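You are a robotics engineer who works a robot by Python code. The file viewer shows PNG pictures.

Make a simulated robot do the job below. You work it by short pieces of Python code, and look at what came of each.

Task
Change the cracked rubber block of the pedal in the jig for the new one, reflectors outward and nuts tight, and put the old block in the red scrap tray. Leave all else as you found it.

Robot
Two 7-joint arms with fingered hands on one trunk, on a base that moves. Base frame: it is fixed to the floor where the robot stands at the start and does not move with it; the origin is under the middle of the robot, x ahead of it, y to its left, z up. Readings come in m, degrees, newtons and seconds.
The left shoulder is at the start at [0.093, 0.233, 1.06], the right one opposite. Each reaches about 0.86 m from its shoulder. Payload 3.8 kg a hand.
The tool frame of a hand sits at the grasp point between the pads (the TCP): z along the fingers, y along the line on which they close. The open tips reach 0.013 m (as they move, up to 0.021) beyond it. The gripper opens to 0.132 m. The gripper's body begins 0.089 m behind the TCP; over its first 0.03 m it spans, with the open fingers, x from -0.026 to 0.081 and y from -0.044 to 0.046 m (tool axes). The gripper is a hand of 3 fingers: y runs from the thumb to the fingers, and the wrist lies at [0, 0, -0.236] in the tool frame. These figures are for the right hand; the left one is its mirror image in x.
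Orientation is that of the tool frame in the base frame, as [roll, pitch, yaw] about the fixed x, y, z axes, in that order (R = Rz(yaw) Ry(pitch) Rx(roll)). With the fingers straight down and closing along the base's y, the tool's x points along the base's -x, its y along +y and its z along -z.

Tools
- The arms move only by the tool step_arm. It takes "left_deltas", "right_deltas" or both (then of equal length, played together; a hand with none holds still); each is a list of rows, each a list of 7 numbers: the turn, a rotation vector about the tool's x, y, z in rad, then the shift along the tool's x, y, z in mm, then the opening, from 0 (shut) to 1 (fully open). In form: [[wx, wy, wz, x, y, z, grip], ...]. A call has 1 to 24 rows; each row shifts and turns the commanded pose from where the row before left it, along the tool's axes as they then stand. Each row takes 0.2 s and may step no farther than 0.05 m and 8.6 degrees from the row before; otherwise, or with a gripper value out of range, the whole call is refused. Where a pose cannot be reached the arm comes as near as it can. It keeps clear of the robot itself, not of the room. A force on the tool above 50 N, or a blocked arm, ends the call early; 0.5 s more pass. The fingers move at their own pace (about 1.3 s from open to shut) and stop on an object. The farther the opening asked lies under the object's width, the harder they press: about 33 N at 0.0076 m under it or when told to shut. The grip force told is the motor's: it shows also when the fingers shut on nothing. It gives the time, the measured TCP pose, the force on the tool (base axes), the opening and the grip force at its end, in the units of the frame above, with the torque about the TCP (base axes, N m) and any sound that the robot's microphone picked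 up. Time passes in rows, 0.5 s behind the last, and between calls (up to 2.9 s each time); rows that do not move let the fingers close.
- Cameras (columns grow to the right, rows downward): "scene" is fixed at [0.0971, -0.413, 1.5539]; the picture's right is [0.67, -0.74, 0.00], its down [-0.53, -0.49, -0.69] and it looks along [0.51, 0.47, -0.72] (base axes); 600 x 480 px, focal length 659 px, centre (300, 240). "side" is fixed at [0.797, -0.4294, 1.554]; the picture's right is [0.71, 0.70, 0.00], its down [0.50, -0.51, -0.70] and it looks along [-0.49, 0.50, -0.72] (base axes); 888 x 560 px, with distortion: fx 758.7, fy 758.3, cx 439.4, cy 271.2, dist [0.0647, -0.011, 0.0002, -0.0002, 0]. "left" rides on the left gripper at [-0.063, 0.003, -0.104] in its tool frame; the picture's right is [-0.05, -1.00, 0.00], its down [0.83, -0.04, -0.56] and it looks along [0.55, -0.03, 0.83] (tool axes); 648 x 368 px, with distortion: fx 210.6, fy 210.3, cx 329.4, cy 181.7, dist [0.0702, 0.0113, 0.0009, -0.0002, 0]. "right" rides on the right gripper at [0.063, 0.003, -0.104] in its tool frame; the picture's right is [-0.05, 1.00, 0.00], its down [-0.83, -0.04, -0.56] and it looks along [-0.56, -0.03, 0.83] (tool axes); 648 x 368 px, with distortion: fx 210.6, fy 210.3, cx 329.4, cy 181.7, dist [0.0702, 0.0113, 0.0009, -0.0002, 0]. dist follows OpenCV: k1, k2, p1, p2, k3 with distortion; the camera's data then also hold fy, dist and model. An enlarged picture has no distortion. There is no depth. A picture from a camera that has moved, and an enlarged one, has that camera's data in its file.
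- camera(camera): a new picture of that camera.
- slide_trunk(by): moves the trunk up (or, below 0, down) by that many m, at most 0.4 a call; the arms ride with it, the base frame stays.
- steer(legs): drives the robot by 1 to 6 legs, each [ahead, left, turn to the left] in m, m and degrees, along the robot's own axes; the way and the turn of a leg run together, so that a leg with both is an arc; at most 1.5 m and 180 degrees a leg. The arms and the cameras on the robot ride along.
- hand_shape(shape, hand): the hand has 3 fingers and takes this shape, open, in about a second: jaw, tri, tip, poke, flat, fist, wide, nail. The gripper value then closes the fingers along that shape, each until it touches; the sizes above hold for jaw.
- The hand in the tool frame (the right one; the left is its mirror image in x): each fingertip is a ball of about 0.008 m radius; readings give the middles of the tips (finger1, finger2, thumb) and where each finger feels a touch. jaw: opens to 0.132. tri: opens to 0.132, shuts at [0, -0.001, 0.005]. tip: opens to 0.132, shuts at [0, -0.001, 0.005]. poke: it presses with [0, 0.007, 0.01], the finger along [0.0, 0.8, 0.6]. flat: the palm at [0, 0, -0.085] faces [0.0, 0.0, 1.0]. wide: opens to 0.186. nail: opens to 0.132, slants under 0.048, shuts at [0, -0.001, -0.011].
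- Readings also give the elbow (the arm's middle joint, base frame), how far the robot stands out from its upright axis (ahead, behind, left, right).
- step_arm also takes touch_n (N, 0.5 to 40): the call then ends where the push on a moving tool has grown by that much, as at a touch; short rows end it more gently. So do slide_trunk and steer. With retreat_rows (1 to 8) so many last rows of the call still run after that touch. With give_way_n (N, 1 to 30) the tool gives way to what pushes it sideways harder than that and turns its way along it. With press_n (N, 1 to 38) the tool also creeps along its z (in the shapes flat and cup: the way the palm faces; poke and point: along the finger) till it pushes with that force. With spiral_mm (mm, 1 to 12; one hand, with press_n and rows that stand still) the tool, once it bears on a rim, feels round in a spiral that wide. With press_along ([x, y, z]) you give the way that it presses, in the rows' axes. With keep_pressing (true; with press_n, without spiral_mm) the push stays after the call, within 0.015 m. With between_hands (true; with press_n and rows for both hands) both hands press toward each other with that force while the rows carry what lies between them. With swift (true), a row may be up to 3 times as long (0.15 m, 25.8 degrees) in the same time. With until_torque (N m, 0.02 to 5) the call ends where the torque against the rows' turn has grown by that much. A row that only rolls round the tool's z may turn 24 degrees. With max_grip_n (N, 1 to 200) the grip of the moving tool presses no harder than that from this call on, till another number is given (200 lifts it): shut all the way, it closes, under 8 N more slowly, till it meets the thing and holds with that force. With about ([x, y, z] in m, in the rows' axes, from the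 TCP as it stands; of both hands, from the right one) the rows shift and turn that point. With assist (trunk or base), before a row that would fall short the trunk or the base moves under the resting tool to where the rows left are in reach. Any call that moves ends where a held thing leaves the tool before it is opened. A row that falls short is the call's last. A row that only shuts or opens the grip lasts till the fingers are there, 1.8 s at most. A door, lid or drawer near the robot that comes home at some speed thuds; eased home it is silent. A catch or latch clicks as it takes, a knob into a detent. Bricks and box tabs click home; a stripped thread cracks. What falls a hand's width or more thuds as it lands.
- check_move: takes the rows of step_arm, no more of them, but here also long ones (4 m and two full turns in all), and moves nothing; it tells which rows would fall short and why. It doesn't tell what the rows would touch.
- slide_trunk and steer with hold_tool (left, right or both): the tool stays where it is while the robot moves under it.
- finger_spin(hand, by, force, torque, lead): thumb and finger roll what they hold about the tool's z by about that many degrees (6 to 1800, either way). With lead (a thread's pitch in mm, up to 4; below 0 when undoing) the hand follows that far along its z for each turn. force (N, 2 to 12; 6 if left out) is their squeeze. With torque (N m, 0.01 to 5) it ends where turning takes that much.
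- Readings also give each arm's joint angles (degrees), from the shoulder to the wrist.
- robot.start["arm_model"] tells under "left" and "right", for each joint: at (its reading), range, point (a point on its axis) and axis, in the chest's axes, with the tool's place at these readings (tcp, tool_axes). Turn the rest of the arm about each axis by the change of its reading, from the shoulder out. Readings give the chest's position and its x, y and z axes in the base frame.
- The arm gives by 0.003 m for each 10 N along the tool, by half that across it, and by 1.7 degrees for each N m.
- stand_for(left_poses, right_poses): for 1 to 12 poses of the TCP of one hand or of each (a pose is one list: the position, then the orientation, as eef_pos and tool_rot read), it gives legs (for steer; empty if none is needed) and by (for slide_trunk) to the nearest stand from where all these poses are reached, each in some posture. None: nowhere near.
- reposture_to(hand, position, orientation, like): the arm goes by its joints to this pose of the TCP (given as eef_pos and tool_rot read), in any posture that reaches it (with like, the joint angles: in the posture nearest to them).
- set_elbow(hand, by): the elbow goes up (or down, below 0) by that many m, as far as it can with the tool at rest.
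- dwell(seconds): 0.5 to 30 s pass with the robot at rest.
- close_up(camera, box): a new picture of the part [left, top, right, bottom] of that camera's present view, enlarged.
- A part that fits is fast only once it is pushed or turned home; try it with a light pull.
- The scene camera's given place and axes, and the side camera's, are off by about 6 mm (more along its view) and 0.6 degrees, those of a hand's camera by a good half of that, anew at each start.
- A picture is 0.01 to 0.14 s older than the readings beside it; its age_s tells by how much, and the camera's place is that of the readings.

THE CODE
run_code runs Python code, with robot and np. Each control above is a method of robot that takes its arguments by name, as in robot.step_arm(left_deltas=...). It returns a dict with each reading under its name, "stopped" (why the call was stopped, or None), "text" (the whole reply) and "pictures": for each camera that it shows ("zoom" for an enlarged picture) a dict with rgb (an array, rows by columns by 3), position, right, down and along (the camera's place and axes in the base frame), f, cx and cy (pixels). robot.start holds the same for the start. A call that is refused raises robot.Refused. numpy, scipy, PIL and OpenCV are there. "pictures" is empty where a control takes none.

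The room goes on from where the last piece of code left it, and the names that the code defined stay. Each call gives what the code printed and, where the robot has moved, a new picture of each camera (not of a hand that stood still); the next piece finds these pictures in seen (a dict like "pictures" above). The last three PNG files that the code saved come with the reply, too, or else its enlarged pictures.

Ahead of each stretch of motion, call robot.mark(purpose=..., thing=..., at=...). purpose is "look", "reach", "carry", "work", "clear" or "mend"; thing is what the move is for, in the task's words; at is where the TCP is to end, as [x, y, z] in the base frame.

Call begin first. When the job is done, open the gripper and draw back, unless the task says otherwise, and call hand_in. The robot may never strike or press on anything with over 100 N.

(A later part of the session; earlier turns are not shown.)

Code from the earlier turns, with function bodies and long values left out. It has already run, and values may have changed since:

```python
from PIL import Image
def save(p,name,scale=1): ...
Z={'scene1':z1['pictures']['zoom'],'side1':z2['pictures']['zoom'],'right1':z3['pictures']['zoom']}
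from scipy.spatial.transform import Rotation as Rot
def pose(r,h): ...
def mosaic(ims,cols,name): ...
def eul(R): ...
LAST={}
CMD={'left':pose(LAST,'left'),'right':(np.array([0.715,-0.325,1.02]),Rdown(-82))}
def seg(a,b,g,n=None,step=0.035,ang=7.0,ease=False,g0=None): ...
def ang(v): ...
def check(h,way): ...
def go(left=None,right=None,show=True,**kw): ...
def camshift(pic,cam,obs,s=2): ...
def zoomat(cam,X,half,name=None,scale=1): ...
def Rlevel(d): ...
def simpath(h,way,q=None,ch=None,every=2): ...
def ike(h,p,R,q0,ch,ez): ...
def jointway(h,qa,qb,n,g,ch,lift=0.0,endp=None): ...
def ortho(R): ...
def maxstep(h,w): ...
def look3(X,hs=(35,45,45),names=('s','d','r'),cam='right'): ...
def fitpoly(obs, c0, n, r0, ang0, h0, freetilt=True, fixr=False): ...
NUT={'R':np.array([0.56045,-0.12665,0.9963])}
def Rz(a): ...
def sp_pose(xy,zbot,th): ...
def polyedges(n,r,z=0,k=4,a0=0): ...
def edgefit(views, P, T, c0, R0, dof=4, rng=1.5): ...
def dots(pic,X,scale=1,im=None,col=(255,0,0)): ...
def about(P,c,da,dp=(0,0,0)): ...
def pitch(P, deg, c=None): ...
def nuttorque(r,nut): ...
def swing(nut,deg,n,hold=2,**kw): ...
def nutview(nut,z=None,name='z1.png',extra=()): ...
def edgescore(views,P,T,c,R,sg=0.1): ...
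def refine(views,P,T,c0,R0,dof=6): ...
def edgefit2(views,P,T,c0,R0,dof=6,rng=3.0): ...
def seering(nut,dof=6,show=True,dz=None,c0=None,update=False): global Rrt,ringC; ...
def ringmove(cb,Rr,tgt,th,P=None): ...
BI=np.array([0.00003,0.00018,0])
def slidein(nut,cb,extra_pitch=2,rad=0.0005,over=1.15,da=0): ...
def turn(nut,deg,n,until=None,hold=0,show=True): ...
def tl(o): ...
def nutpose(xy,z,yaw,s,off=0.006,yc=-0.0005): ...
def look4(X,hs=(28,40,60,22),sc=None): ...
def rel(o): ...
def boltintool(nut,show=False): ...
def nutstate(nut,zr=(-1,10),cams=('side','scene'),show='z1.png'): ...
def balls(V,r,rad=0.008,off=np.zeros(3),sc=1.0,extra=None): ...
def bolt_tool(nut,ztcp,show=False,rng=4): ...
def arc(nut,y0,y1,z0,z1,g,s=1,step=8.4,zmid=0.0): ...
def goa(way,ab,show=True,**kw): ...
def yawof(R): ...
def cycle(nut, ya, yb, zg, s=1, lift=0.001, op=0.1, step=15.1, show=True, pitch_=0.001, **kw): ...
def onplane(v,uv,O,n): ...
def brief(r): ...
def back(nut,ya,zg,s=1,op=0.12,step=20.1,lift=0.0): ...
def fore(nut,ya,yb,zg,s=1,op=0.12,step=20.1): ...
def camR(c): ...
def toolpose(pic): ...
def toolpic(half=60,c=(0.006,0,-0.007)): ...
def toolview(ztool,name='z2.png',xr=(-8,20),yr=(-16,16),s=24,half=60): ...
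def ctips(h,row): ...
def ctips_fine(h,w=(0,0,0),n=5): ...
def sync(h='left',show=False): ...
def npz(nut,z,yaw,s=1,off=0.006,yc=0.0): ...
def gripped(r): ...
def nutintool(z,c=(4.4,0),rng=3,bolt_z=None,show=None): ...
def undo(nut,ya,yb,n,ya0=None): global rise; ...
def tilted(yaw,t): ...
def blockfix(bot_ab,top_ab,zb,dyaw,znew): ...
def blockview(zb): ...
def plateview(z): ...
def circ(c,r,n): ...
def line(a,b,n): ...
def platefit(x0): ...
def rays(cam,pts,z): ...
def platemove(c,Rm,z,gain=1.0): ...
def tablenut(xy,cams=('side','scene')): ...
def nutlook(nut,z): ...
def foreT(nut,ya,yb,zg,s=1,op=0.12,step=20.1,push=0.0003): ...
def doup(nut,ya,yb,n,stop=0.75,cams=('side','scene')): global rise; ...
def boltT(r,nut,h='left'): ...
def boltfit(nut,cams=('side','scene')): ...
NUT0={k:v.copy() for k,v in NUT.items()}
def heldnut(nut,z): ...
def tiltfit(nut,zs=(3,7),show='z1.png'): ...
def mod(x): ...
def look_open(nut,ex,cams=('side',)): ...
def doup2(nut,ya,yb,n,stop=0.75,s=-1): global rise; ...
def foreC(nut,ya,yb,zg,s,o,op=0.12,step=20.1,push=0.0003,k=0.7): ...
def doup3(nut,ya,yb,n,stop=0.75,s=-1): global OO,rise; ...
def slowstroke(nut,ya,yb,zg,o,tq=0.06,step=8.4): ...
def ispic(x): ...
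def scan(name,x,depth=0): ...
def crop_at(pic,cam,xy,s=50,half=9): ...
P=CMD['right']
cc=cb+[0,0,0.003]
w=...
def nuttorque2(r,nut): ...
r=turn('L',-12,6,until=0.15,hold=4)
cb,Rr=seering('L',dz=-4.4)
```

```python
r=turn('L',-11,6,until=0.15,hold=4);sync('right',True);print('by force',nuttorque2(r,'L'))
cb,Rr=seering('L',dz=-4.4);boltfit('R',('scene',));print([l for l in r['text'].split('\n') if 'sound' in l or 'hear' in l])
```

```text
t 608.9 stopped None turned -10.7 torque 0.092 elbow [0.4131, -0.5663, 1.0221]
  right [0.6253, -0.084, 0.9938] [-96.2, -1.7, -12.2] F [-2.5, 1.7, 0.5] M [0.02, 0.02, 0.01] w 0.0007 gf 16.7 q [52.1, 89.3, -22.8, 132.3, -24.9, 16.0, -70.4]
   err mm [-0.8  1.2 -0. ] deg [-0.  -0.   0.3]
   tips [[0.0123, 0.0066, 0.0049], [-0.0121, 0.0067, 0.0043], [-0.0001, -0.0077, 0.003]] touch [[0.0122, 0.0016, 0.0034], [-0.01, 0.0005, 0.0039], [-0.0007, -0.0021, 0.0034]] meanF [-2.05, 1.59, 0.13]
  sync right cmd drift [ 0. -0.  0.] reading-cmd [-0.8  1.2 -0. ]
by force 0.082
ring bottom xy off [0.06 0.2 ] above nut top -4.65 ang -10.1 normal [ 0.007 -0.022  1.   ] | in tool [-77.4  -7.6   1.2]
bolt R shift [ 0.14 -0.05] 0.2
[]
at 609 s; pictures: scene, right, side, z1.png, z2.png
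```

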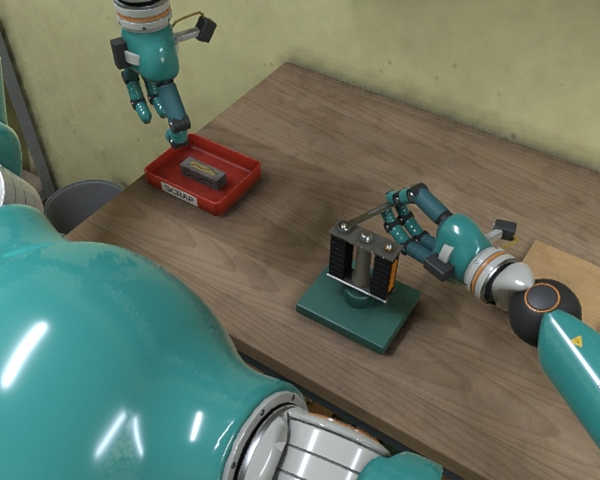

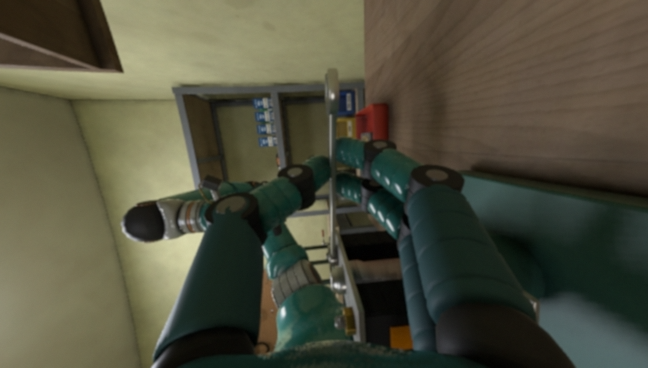

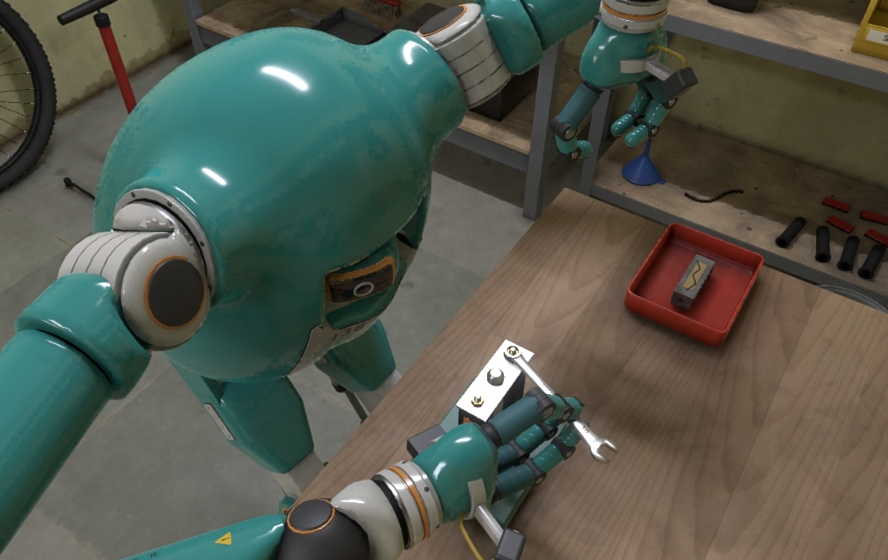

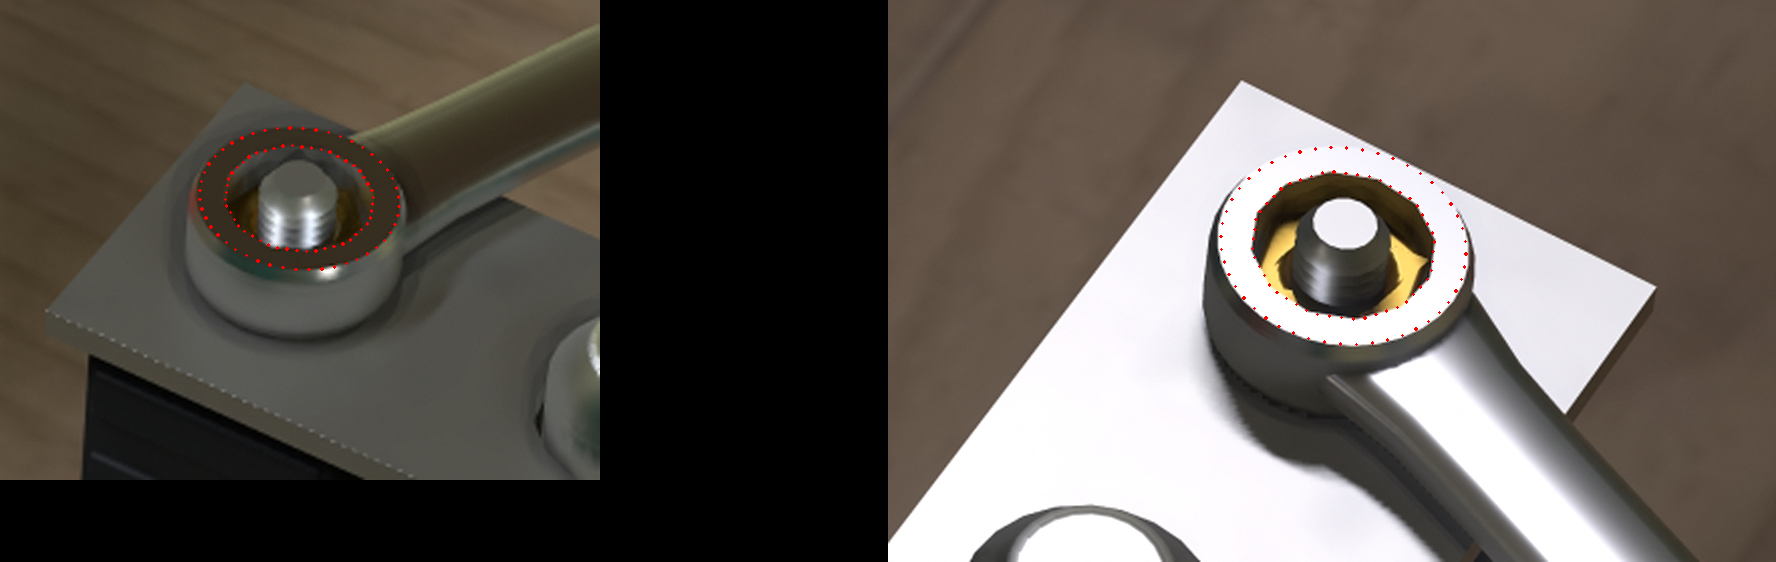

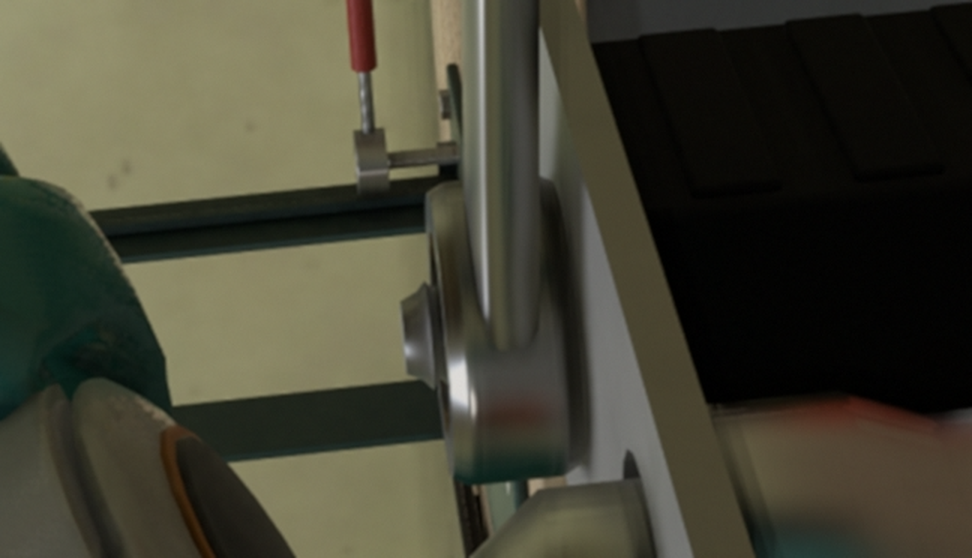

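```python
robot.mark(purpose='carry',thing='spanner onto the right nut',at=[float(x) for x in sp_pose(NUT['R'][:2],NUT['R'][2]-0.004,45)[0]])
P=CMD['right'];P1=about(P,NUT['L'],2.5);P2=pitch(P1,-2.5)
w=[(*P1,0),(*pitch(P1,-1.2),0),(*P2,0)]+[(P2[0]+[0,0,dz],P2[1],0) for dz in (0.002,0.005,0.009,0.014,0.018)]
r=go(right=w+[w[-1]],touch_n=5);sync('right',True)
cb,Rr=seering('L',update=True)
nowL=zoomat('side',NUT['L']+[0,0,0.002],30)
```

```text
t 611.2 stopped: stopped in row 9 (right hand): the force on the tool changed by as much as was asked; the commanded pose now lies on the row's line, as far along as the tool got
  right [0.6243, -0.0819, 1.0073] [-96.2, 0.2, -9.7] F [-1.0, -0.2, -1.1] M [-0.05, -0.08, 0.04] w 0.0012 gf 16.5 q [56.1, 89.0, -23.9, 130.3, -23.9, 20.1, -67.3]
   err mm [-2.6 -0.  -4.5] deg [-0.1 -0.6  0.3]
   tips [[0.0123, 0.0058, 0.0042], [-0.0121, 0.0094, 0.0049], [-0.0003, -0.0065, 0.0031]] touch [[0.0112, 0.0009, 0.0026], [-0.0123, 0.004, 0.0042], [0.0008, -0.0022, 0.0046]] meanF None
  sync right cmd drift [-1.3 -0.1  0. ] reading-cmd [-1.3  0.  -0.1]
ring bottom xy off [-1.29 -2.76] above nut top 11.3 ang -7.5 normal [0.023 0.104 0.994] | in tool [-77.   -7.4   0.5]
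at 611 s; pictures: scene, right, side, z1.png, z2.png
```

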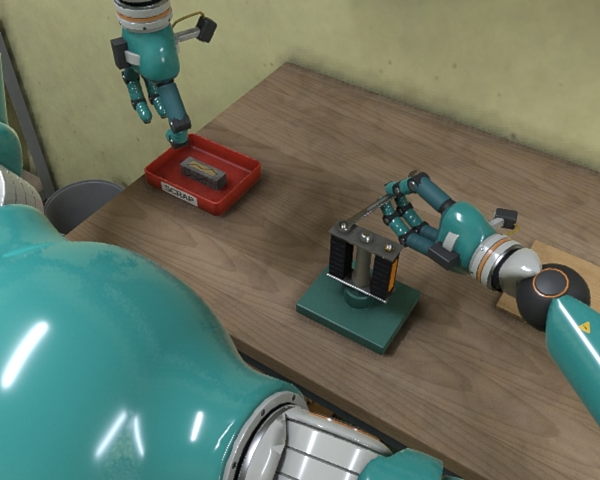

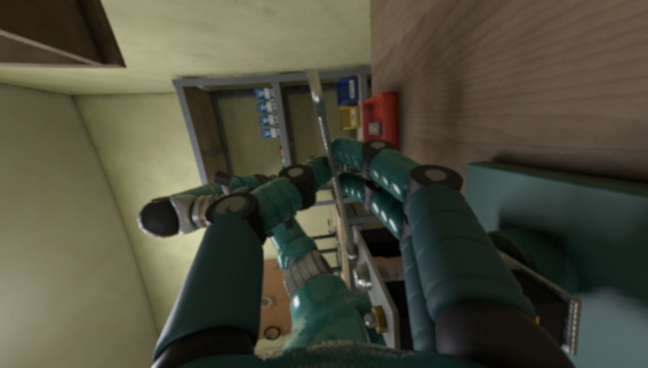

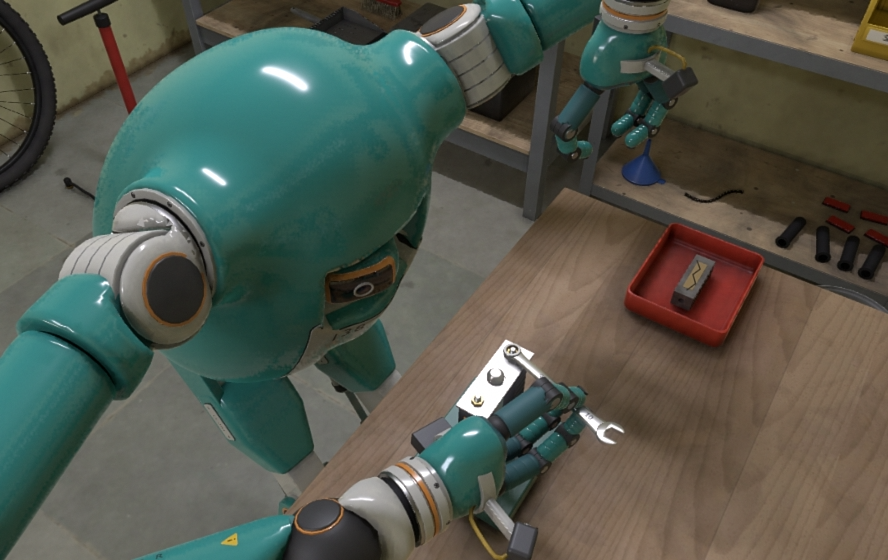

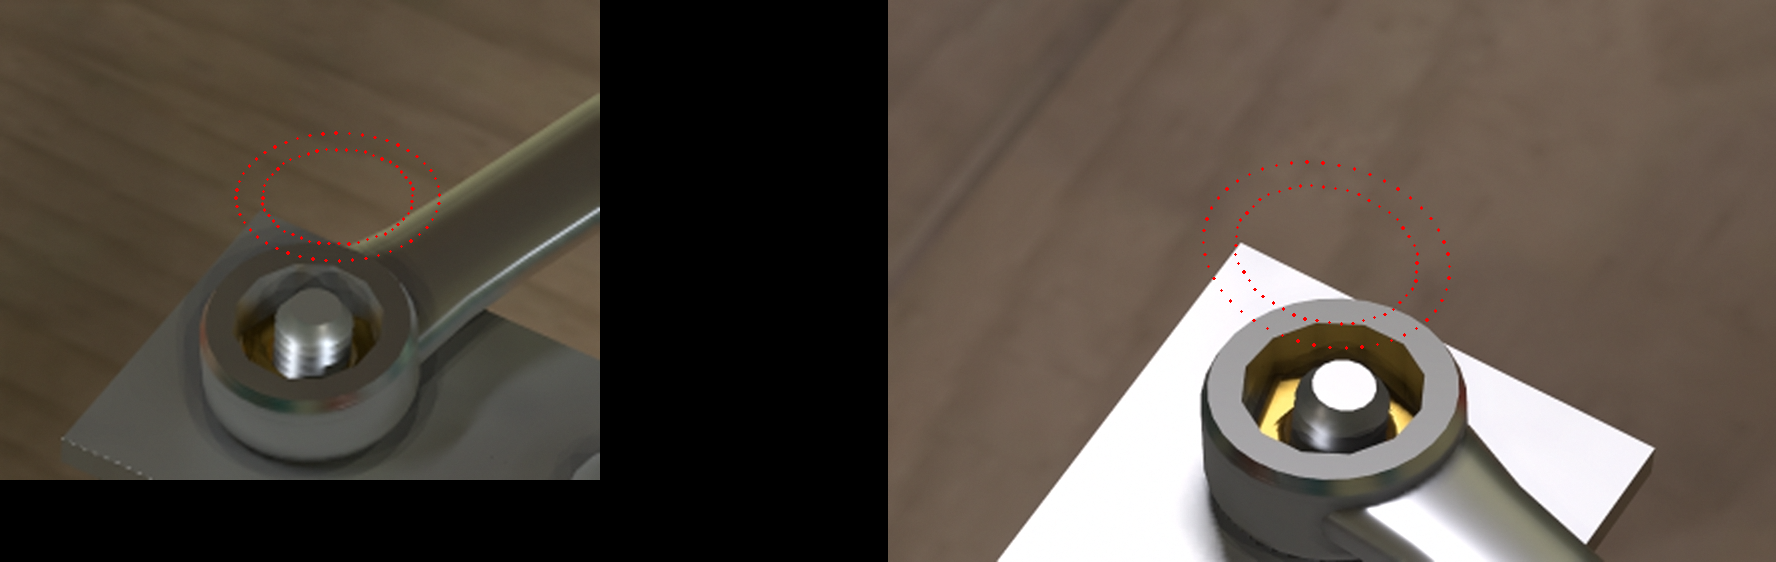

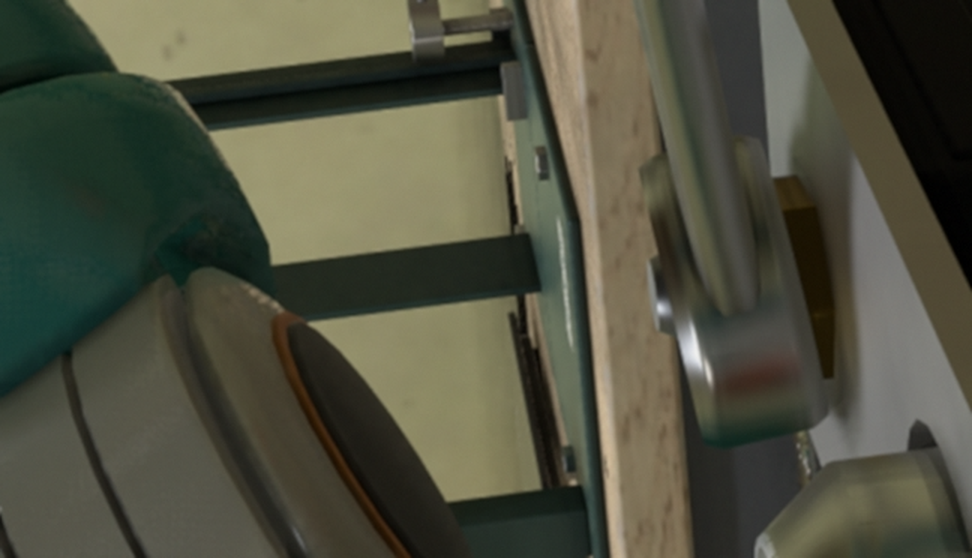

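```python
ringC=np.array([-0.0780,-0.0067,0.0022]);Rrt=Rot.from_euler('xyz',[-96.3,0.2,33.5],degrees=True).as_matrix().T@Rz(33.4)
p,R=pose(LAST,'right');Rrt0=Rrt.copy()
Rrt=R.T@Rz(-9)@Rot.from_euler('y',-9,degrees=True).as_matrix()
cb,Rr=seering('L',dz=-3.0);Rrt=Rrt0
print(np.degrees(np.arcsin(Rr[2,0])),CMD['right'][0],eul(CMD['right'][1]),P[0],eul(P[1]))
print(nutstate('L',zr=(-0.4,0.4),cams=('side',),show='z3.png'));boltfit('L')
```

```text
ring bottom xy off [0.3  0.15] above nut top -3.47 ang -7.4 normal [-0.139 -0.015  0.99 ] | in tool [-76.9   7.1   4.2]
7.803038290008808 [ 0.6256 -0.0819  1.0074] [np.float64(-96.16687843836918), np.float64(0.838654879671727), np.float64(-9.961553242841736)] [ 0.6261 -0.0852  0.9938] [np.float64(-96.1716945814112), np.float64(-1.6613404822524223), np.float64(-12.461518658439154)]
nut L rise mm 0.4 corner angle 6.0 score 0.37
(np.float64(0.39999999999999997), np.float64(6.0))
bolt L shift [0.02 0.02] 0.91
at 611 s; pictures: z1.png, z2.png, z3.png
```

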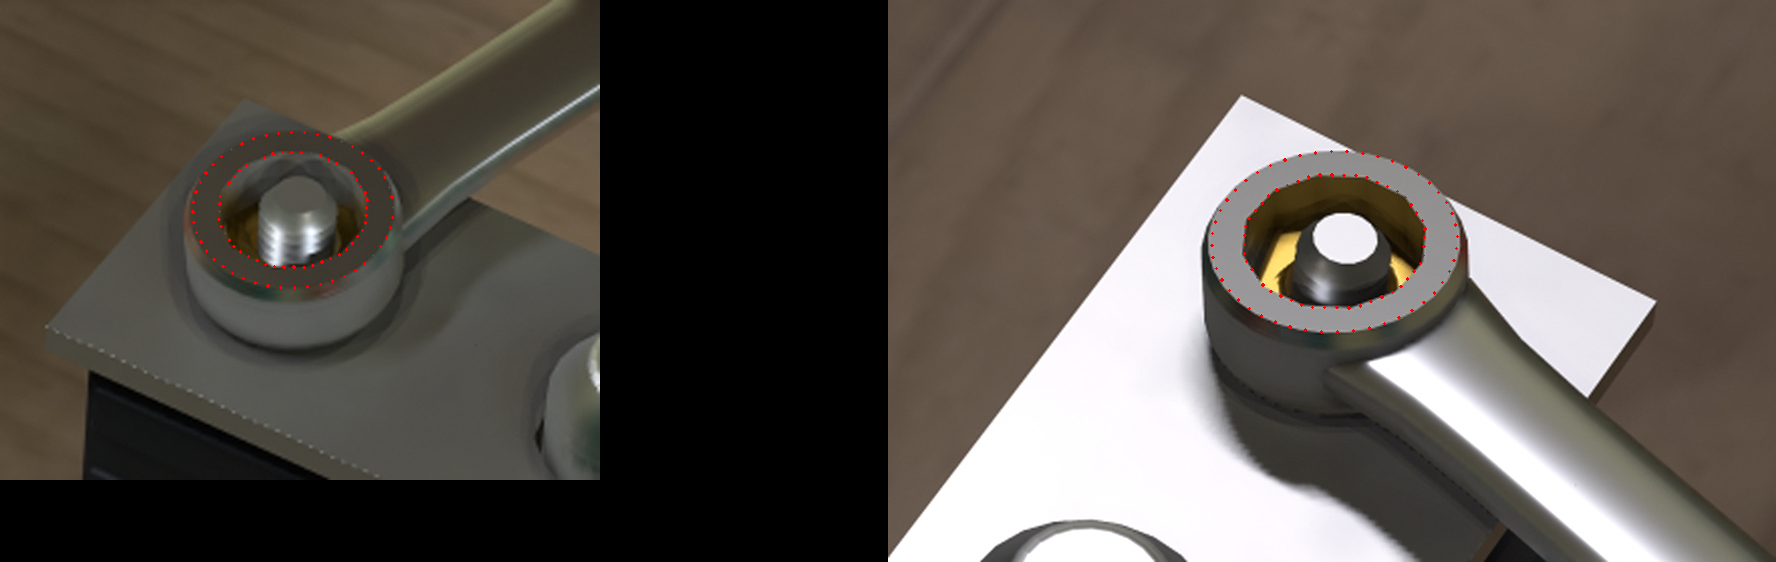

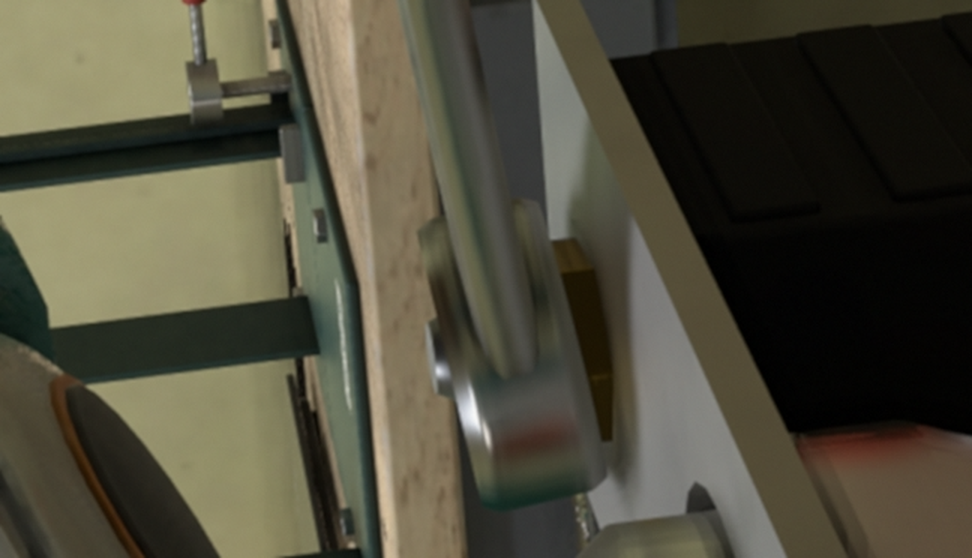

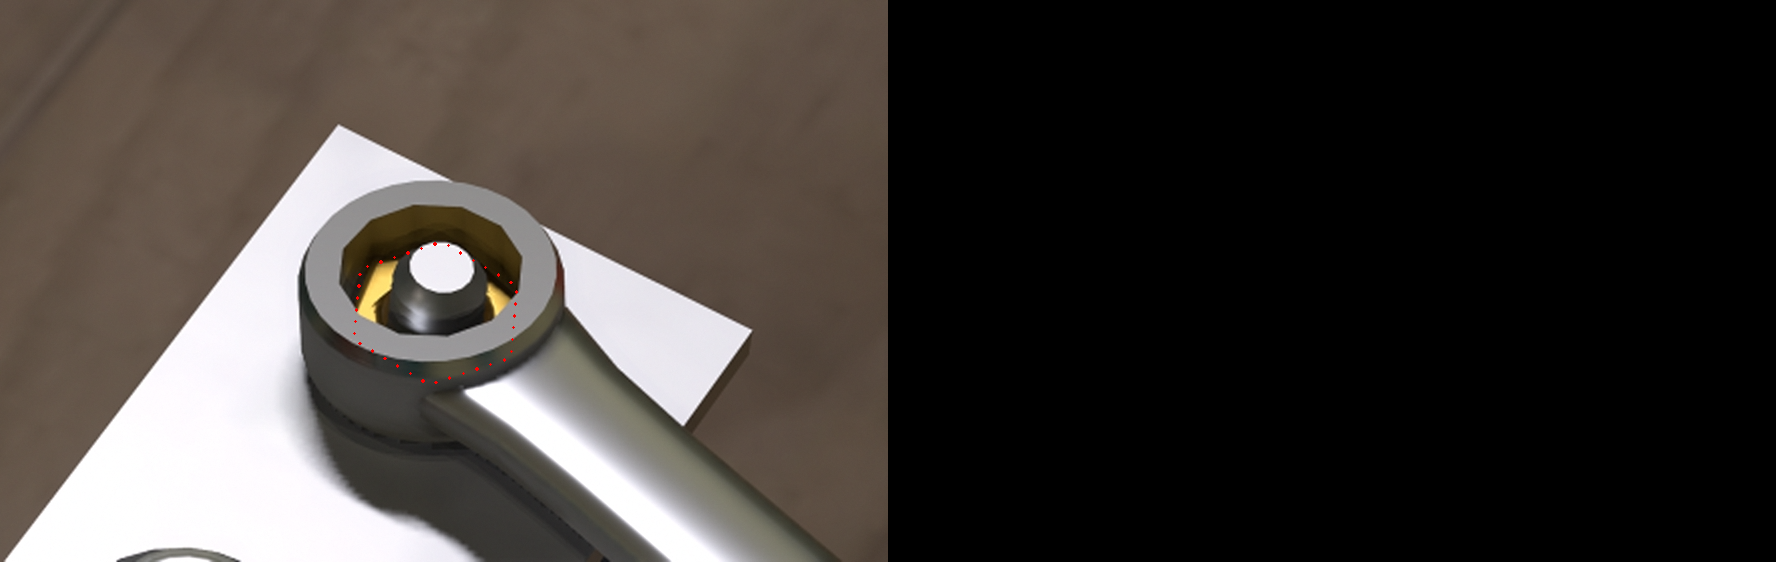

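```python
robot.mark(purpose='mend',thing='spanner ring off the left nut',at=[float(x) for x in CMD['right'][0]-[0,0,0.011]])
P=CMD['right'];cc=cb+Rr[:,2]*0.002;er=np.array([np.cos(np.radians(-8)),np.sin(np.radians(-8)),0])
w=[]
for i in range(1,7):
    Q=pitch(P,-8.0*i/6,cc);w.append((Q[0]-er*0.0009*min(1,i/2),Q[1],0))
r=go(right=w+[w[-1]]*3);sync('right',True)
p,R=pose(LAST,'right');print(p+R@ringC)
Rrt=R.T@Rz(-8)@Rot.from_euler('y',3,degrees=True).as_matrix()
hz=zoomat('right',NUT['L'],35);save(hz,'z2.png',1.5);Rrt=Rrt0
mosaic([Image.fromarray(zoomat('scene',NUT['L']+[0,0,0.005],18)['rgb']),Image.fromarray(zoomat('side',NUT['L']+[0,0,0.005],30)['rgb'])],2,'z1.png')
```

```text
t 613.1 stopped: None
  right [0.6249, -0.0816, 0.9969] [-96.1, 8.7, -9.7] F [0.0, 0.2, 0.2] M [-0.02, 0.02, -0.02] w 0.0007 gf 17.0 q [56.1, 88.2, -25.8, 129.4, -21.5, 21.1, -63.4]
   err mm [-0.8  0.4  0.4] deg [ 0.  -0.1  0.3]
   tips [[0.0121, 0.0081, 0.0041], [-0.0124, 0.0087, 0.005], [-0.0004, -0.0082, 0.0031]] touch [[0.0111, 0.0017, 0.0042], [-0.0119, 0.0019, 0.0034], [-0.0001, -0.0021, 0.0032]] meanF [-0.09, -0.19, -0.44]
  sync right cmd drift [ 0.1  0.1 -0. ] reading-cmd [-0.9  0.3  0.4]
[ 0.5503 -0.0659  1.0151]
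at 613 s; pictures: scene, right, side, z2.png, z1.png
```

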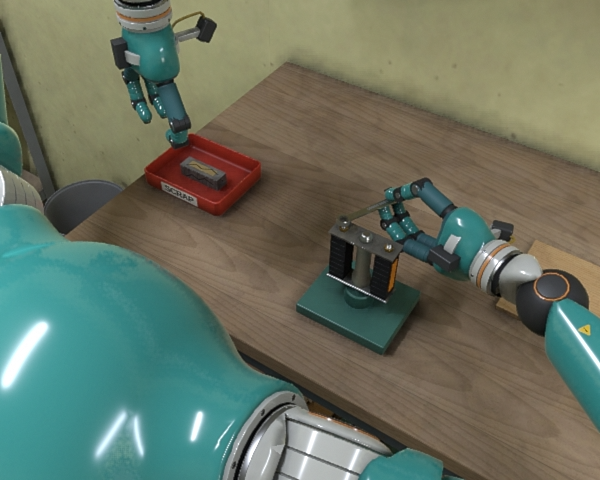

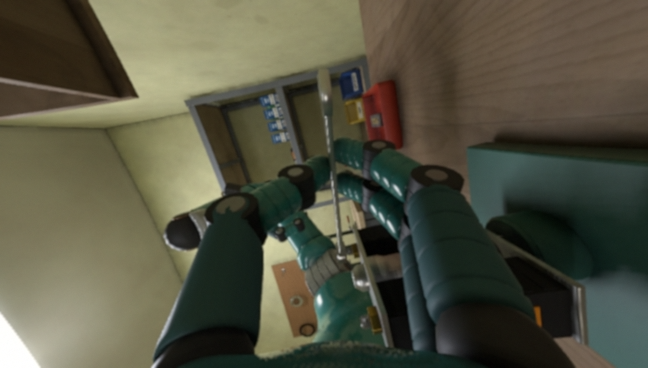

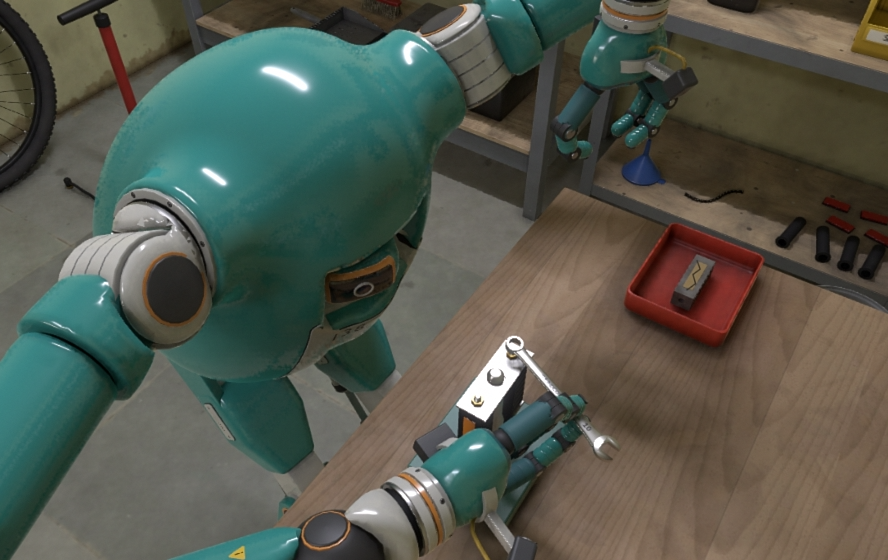

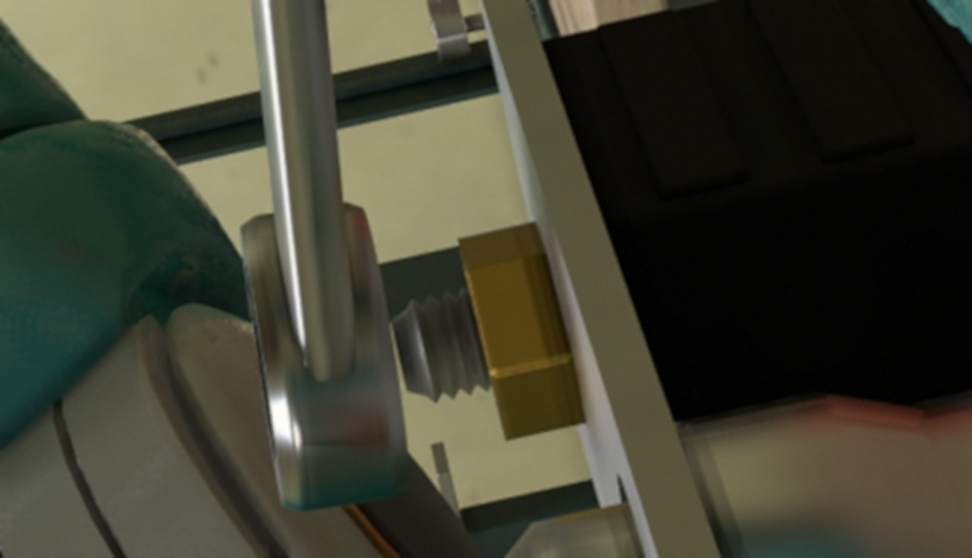

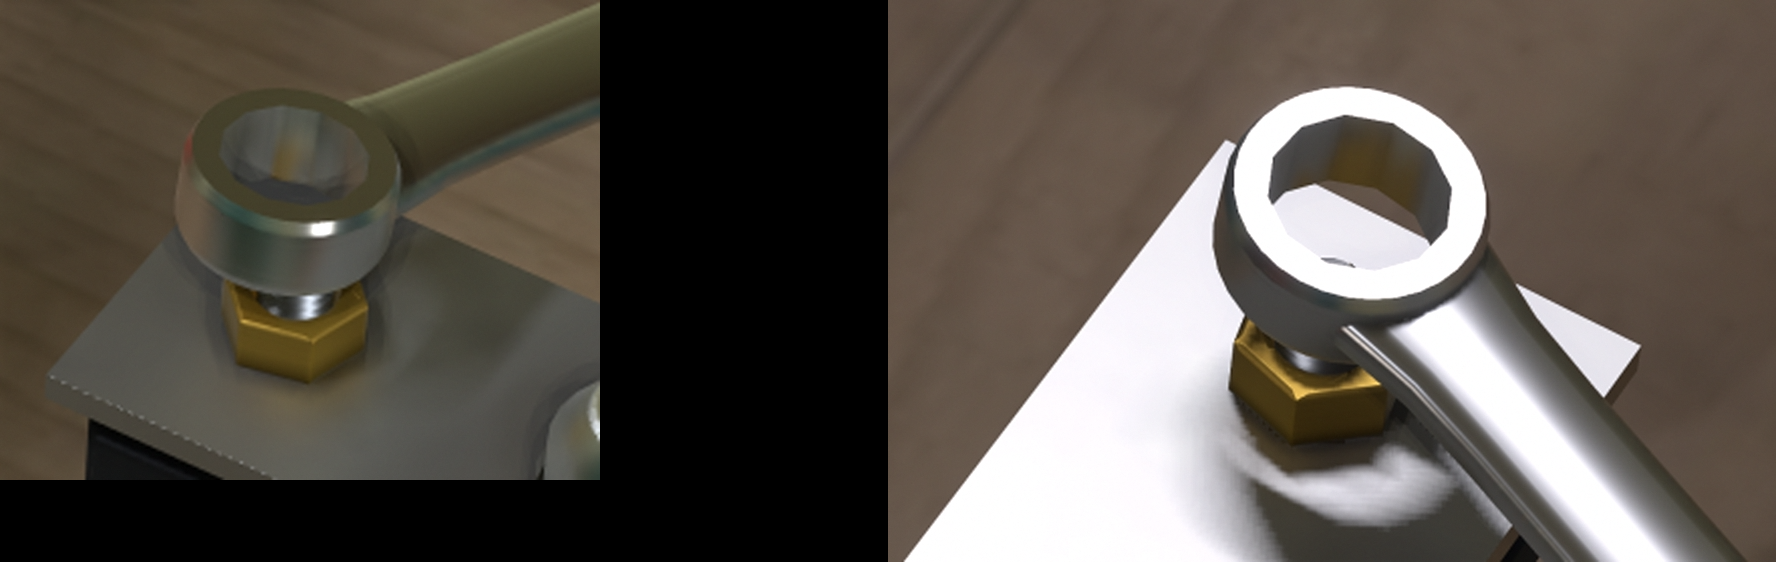

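```python
edgeL=zoomat('right',NUT['L'],20)
p,R=pose(LAST,'right');Rrt=R.T@Rz(-8)@Rot.from_euler('y',4,degrees=True).as_matrix()
cb,Rr=seering('L',dz=6.0,update=True)
print(nutstate('L',zr=(-0.6,0.6),show=None),nutstate('R',zr=(-0.6,0.6),show=None))
P=CMD['right'];A=ringmove(cb,Rr,cb+[0,0,0.008],-5);T=ringmove(cb,Rr,NUT['R']+BI+[0,0,0.009],45)
w=seg(P,A,0,n=2)
for i in range(1,9):
    s=i/8;s2=0.5*s+0.5*(3*s*s-2*s**3)
    c_=(cb+[0,0,0.008])*(1-s2)+(NUT['R']+BI+[0,0,0.009])*s2+[0,0,0.006*np.sin(np.pi*s)]
    w.append((*ringmove(cb,Rr,c_,-5+50*(1-(1-s)**1.15)),0))
w+=[w[-1]]*2
for q in w: print(np.round(q[0],3),np.round(eul(q[1])),'ring',np.round(q[0]+q[1]@ringC,3))
print(check('right',w));simpath('right',w,every=2)
```

```text
ring bottom xy off [-0.37  1.83] above nut top 5.53 ang -12.1 normal [ 0.106 -0.054  0.993] | in tool [-77.5  -0.9   4.5]
nut L rise mm -0.1 corner angle 52.0 score 0.67
nut R rise mm 0.2 corner angle 45.0 score 0.95
(np.float64(-0.09999999999999992), np.float64(52.0)) (np.float64(0.2), np.float64(45.0))
[ 0.627 -0.077  1.005] [-97.   6.  -6.] ring [ 0.551 -0.064  1.013]
[ 0.628 -0.072  1.014] [-98.   2.  -3.] ring [ 0.55  -0.064  1.017]
[ 0.629 -0.068  1.016] [-98.   2.   4.] ring [ 0.551 -0.069  1.019]
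[ 0.63  -0.066  1.017] [-98.   2.  11.] ring [ 0.553 -0.076  1.02 ]
[ 0.629 -0.065  1.018] [-98.   2.  18.] ring [ 0.554 -0.085  1.021]
[ 0.629 -0.066  1.017] [-98.   2.  25.] ring [ 0.556 -0.094  1.021]
[ 0.627 -0.068  1.016] [-98.   2.  31.] ring [ 0.558 -0.104  1.02 ]
[ 0.624 -0.07   1.014] [-98.   2.  37.] ring [ 0.56  -0.113  1.018]
[ 0.621 -0.071  1.012] [-98.   2.  42.] ring [ 0.561 -0.12   1.015]
[ 0.618 -0.072  1.009] [-98.   2.  47.] ring [ 0.562 -0.125  1.013]
[ 0.618 -0.072  1.009] [-98.   2.  47.] ring [ 0.562 -0.125  1.013]
[ 0.618 -0.072  1.009] [-98.   2.  47.] ring [ 0.562 -0.125  1.013]
every row is in reach
right fingertips at the last pose, as now bent (base frame): [[0.624, -0.061, 1.001], [0.607, -0.078, 1.001], [0.615, -0.069, 1.017]]
0 [ 0.627 -0.077  1.005] [ 61.  87. -28. 127. -24.  25. -63.] 0.0 elbow [ 0.43 -0.56  1.02] wrist [ 0.6  -0.31  1.03]
2 [ 0.629 -0.068  1.016] [ 70.  81. -31. 118. -26.  40. -64.] 0.0 elbow [ 0.46 -0.53  1.01] wrist [ 0.65 -0.3   1.05]
4 [ 0.629 -0.065  1.018] [ 77.  72. -34. 105. -25.  59. -67.] 0.0 elbow [ 0.5  -0.5   0.99] wrist [ 0.7  -0.29  1.05]
6 [ 0.627 -0.068  1.016] [ 83.  65. -37.  94. -24.  76. -70.] 0.0 elbow [ 0.53 -0.46  0.98] wrist [ 0.75 -0.27  1.05]
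8 [ 0.621 -0.071  1.012] [ 88.  58. -40.  84. -23.  90. -73.] 0.0 elbow [ 0.56 -0.43  0.98] wrist [ 0.78 -0.24  1.05]
10 [ 0.618 -0.072  1.009] [ 90.  56. -41.  81. -23.  95. -74.] 0.0 elbow [ 0.56 -0.41  0.98] wrist [ 0.79 -0.23  1.04]
11 [ 0.618 -0.072  1.009] [ 90.  56. -41.  81. -23.  95. -74.] 0.0 elbow [ 0.56 -0.41  0.98] wrist [ 0.79 -0.23  1.04]
at 613 s; pictures: scene, side, z1.png, z2.png
```

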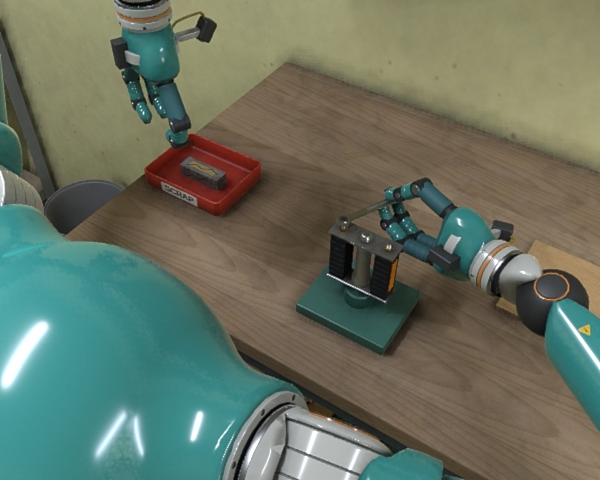

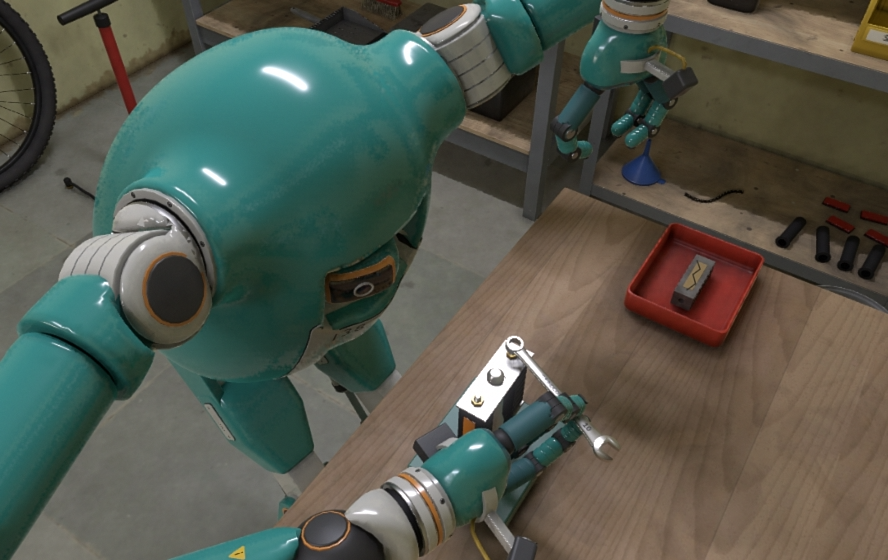

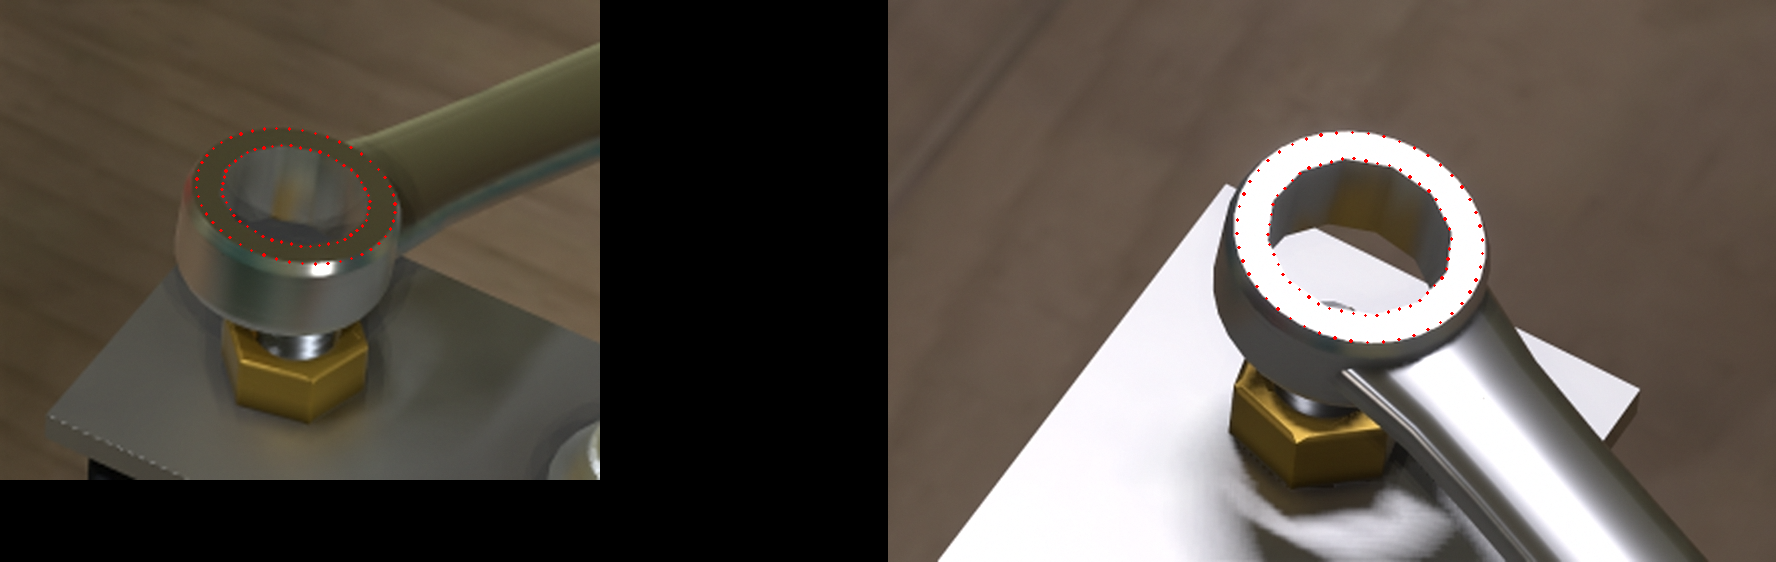

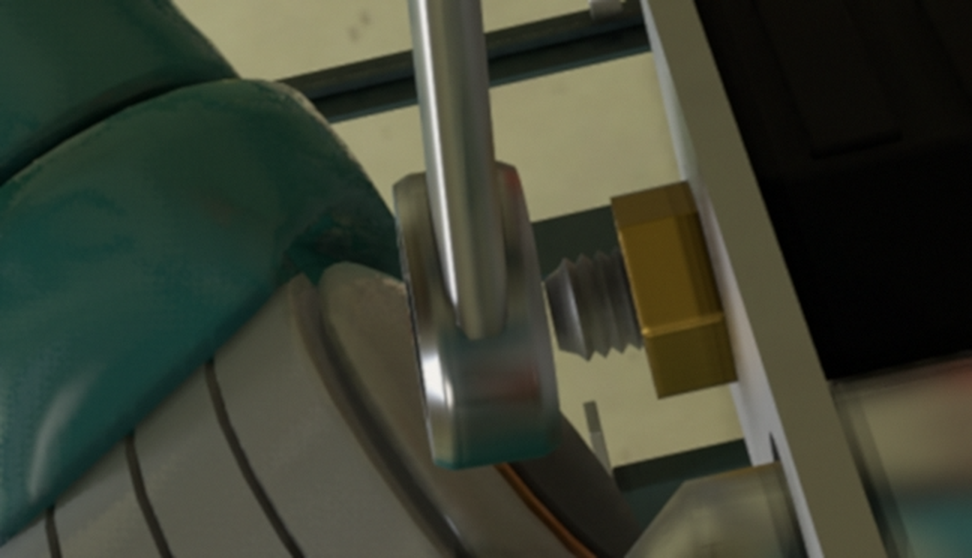

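```python
robot.mark(purpose='carry',thing='spanner onto the right nut',at=[float(x) for x in T[0]-[0,0,0.014]])
r=go(right=w);sync('right',True);print(r['right_elbow'])
cb,Rr=seering('R',update=True)
nowL=zoomat('side',NUT['L']+[0,0,0.002],30);nowLs=zoomat('scene',NUT['L']+[0,0,0.002],18)
mosaic([crop_at(Z['ped_d2'],'side',NUT0['L'][:2]),crop_at(nowL,'side',NUT['L'][:2])],2,'z3.png')
print(nutstate('L',zr=(-0.6,0.6),show=None))
```

```text
t 615.6 stopped: None
  right [0.6173, -0.0716, 1.0087] [-98.3, 2.1, 47.6] F [0.2, 0.0, -0.8] M [0.0, -0.02, 0.02] w 0.0004 gf 16.3 q [89.7, 55.1, -41.3, 80.8, -23.8, 95.2, -74.1]
   err mm [-0.6  0.1 -0.6] deg [ 0.  -0.2  0.6]
   tips [[0.012, 0.0073, 0.0043], [-0.0118, 0.0078, 0.0054], [-0.0004, -0.0082, 0.0031]] touch [[0.0114, 0.0022, 0.0043], [-0.0117, 0.0024, 0.0047], [-0.0006, -0.0022, 0.0029]] meanF [-0.37, -0.06, -0.6]
  sync right cmd drift [-0.   0.1 -0.2] reading-cmd [-0.6 -0.  -0.4]
[0.5676, -0.4129, 0.9759]
ring bottom xy off [ 2.18 -1.8 ] above nut top 10.65 ang 47.0 normal [-0.008  0.015  1.   ] | in tool [-78.2  -3.1   1.4]
side vertical factor 0.622
side vertical factor 0.622
nut L rise mm 0.5 corner angle 53.0 score 0.91
(np.float64(0.49999999999999994), np.float64(53.0))
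at 616 s; pictures: scene, right, side, z1.png, z2.png, z3.png
```

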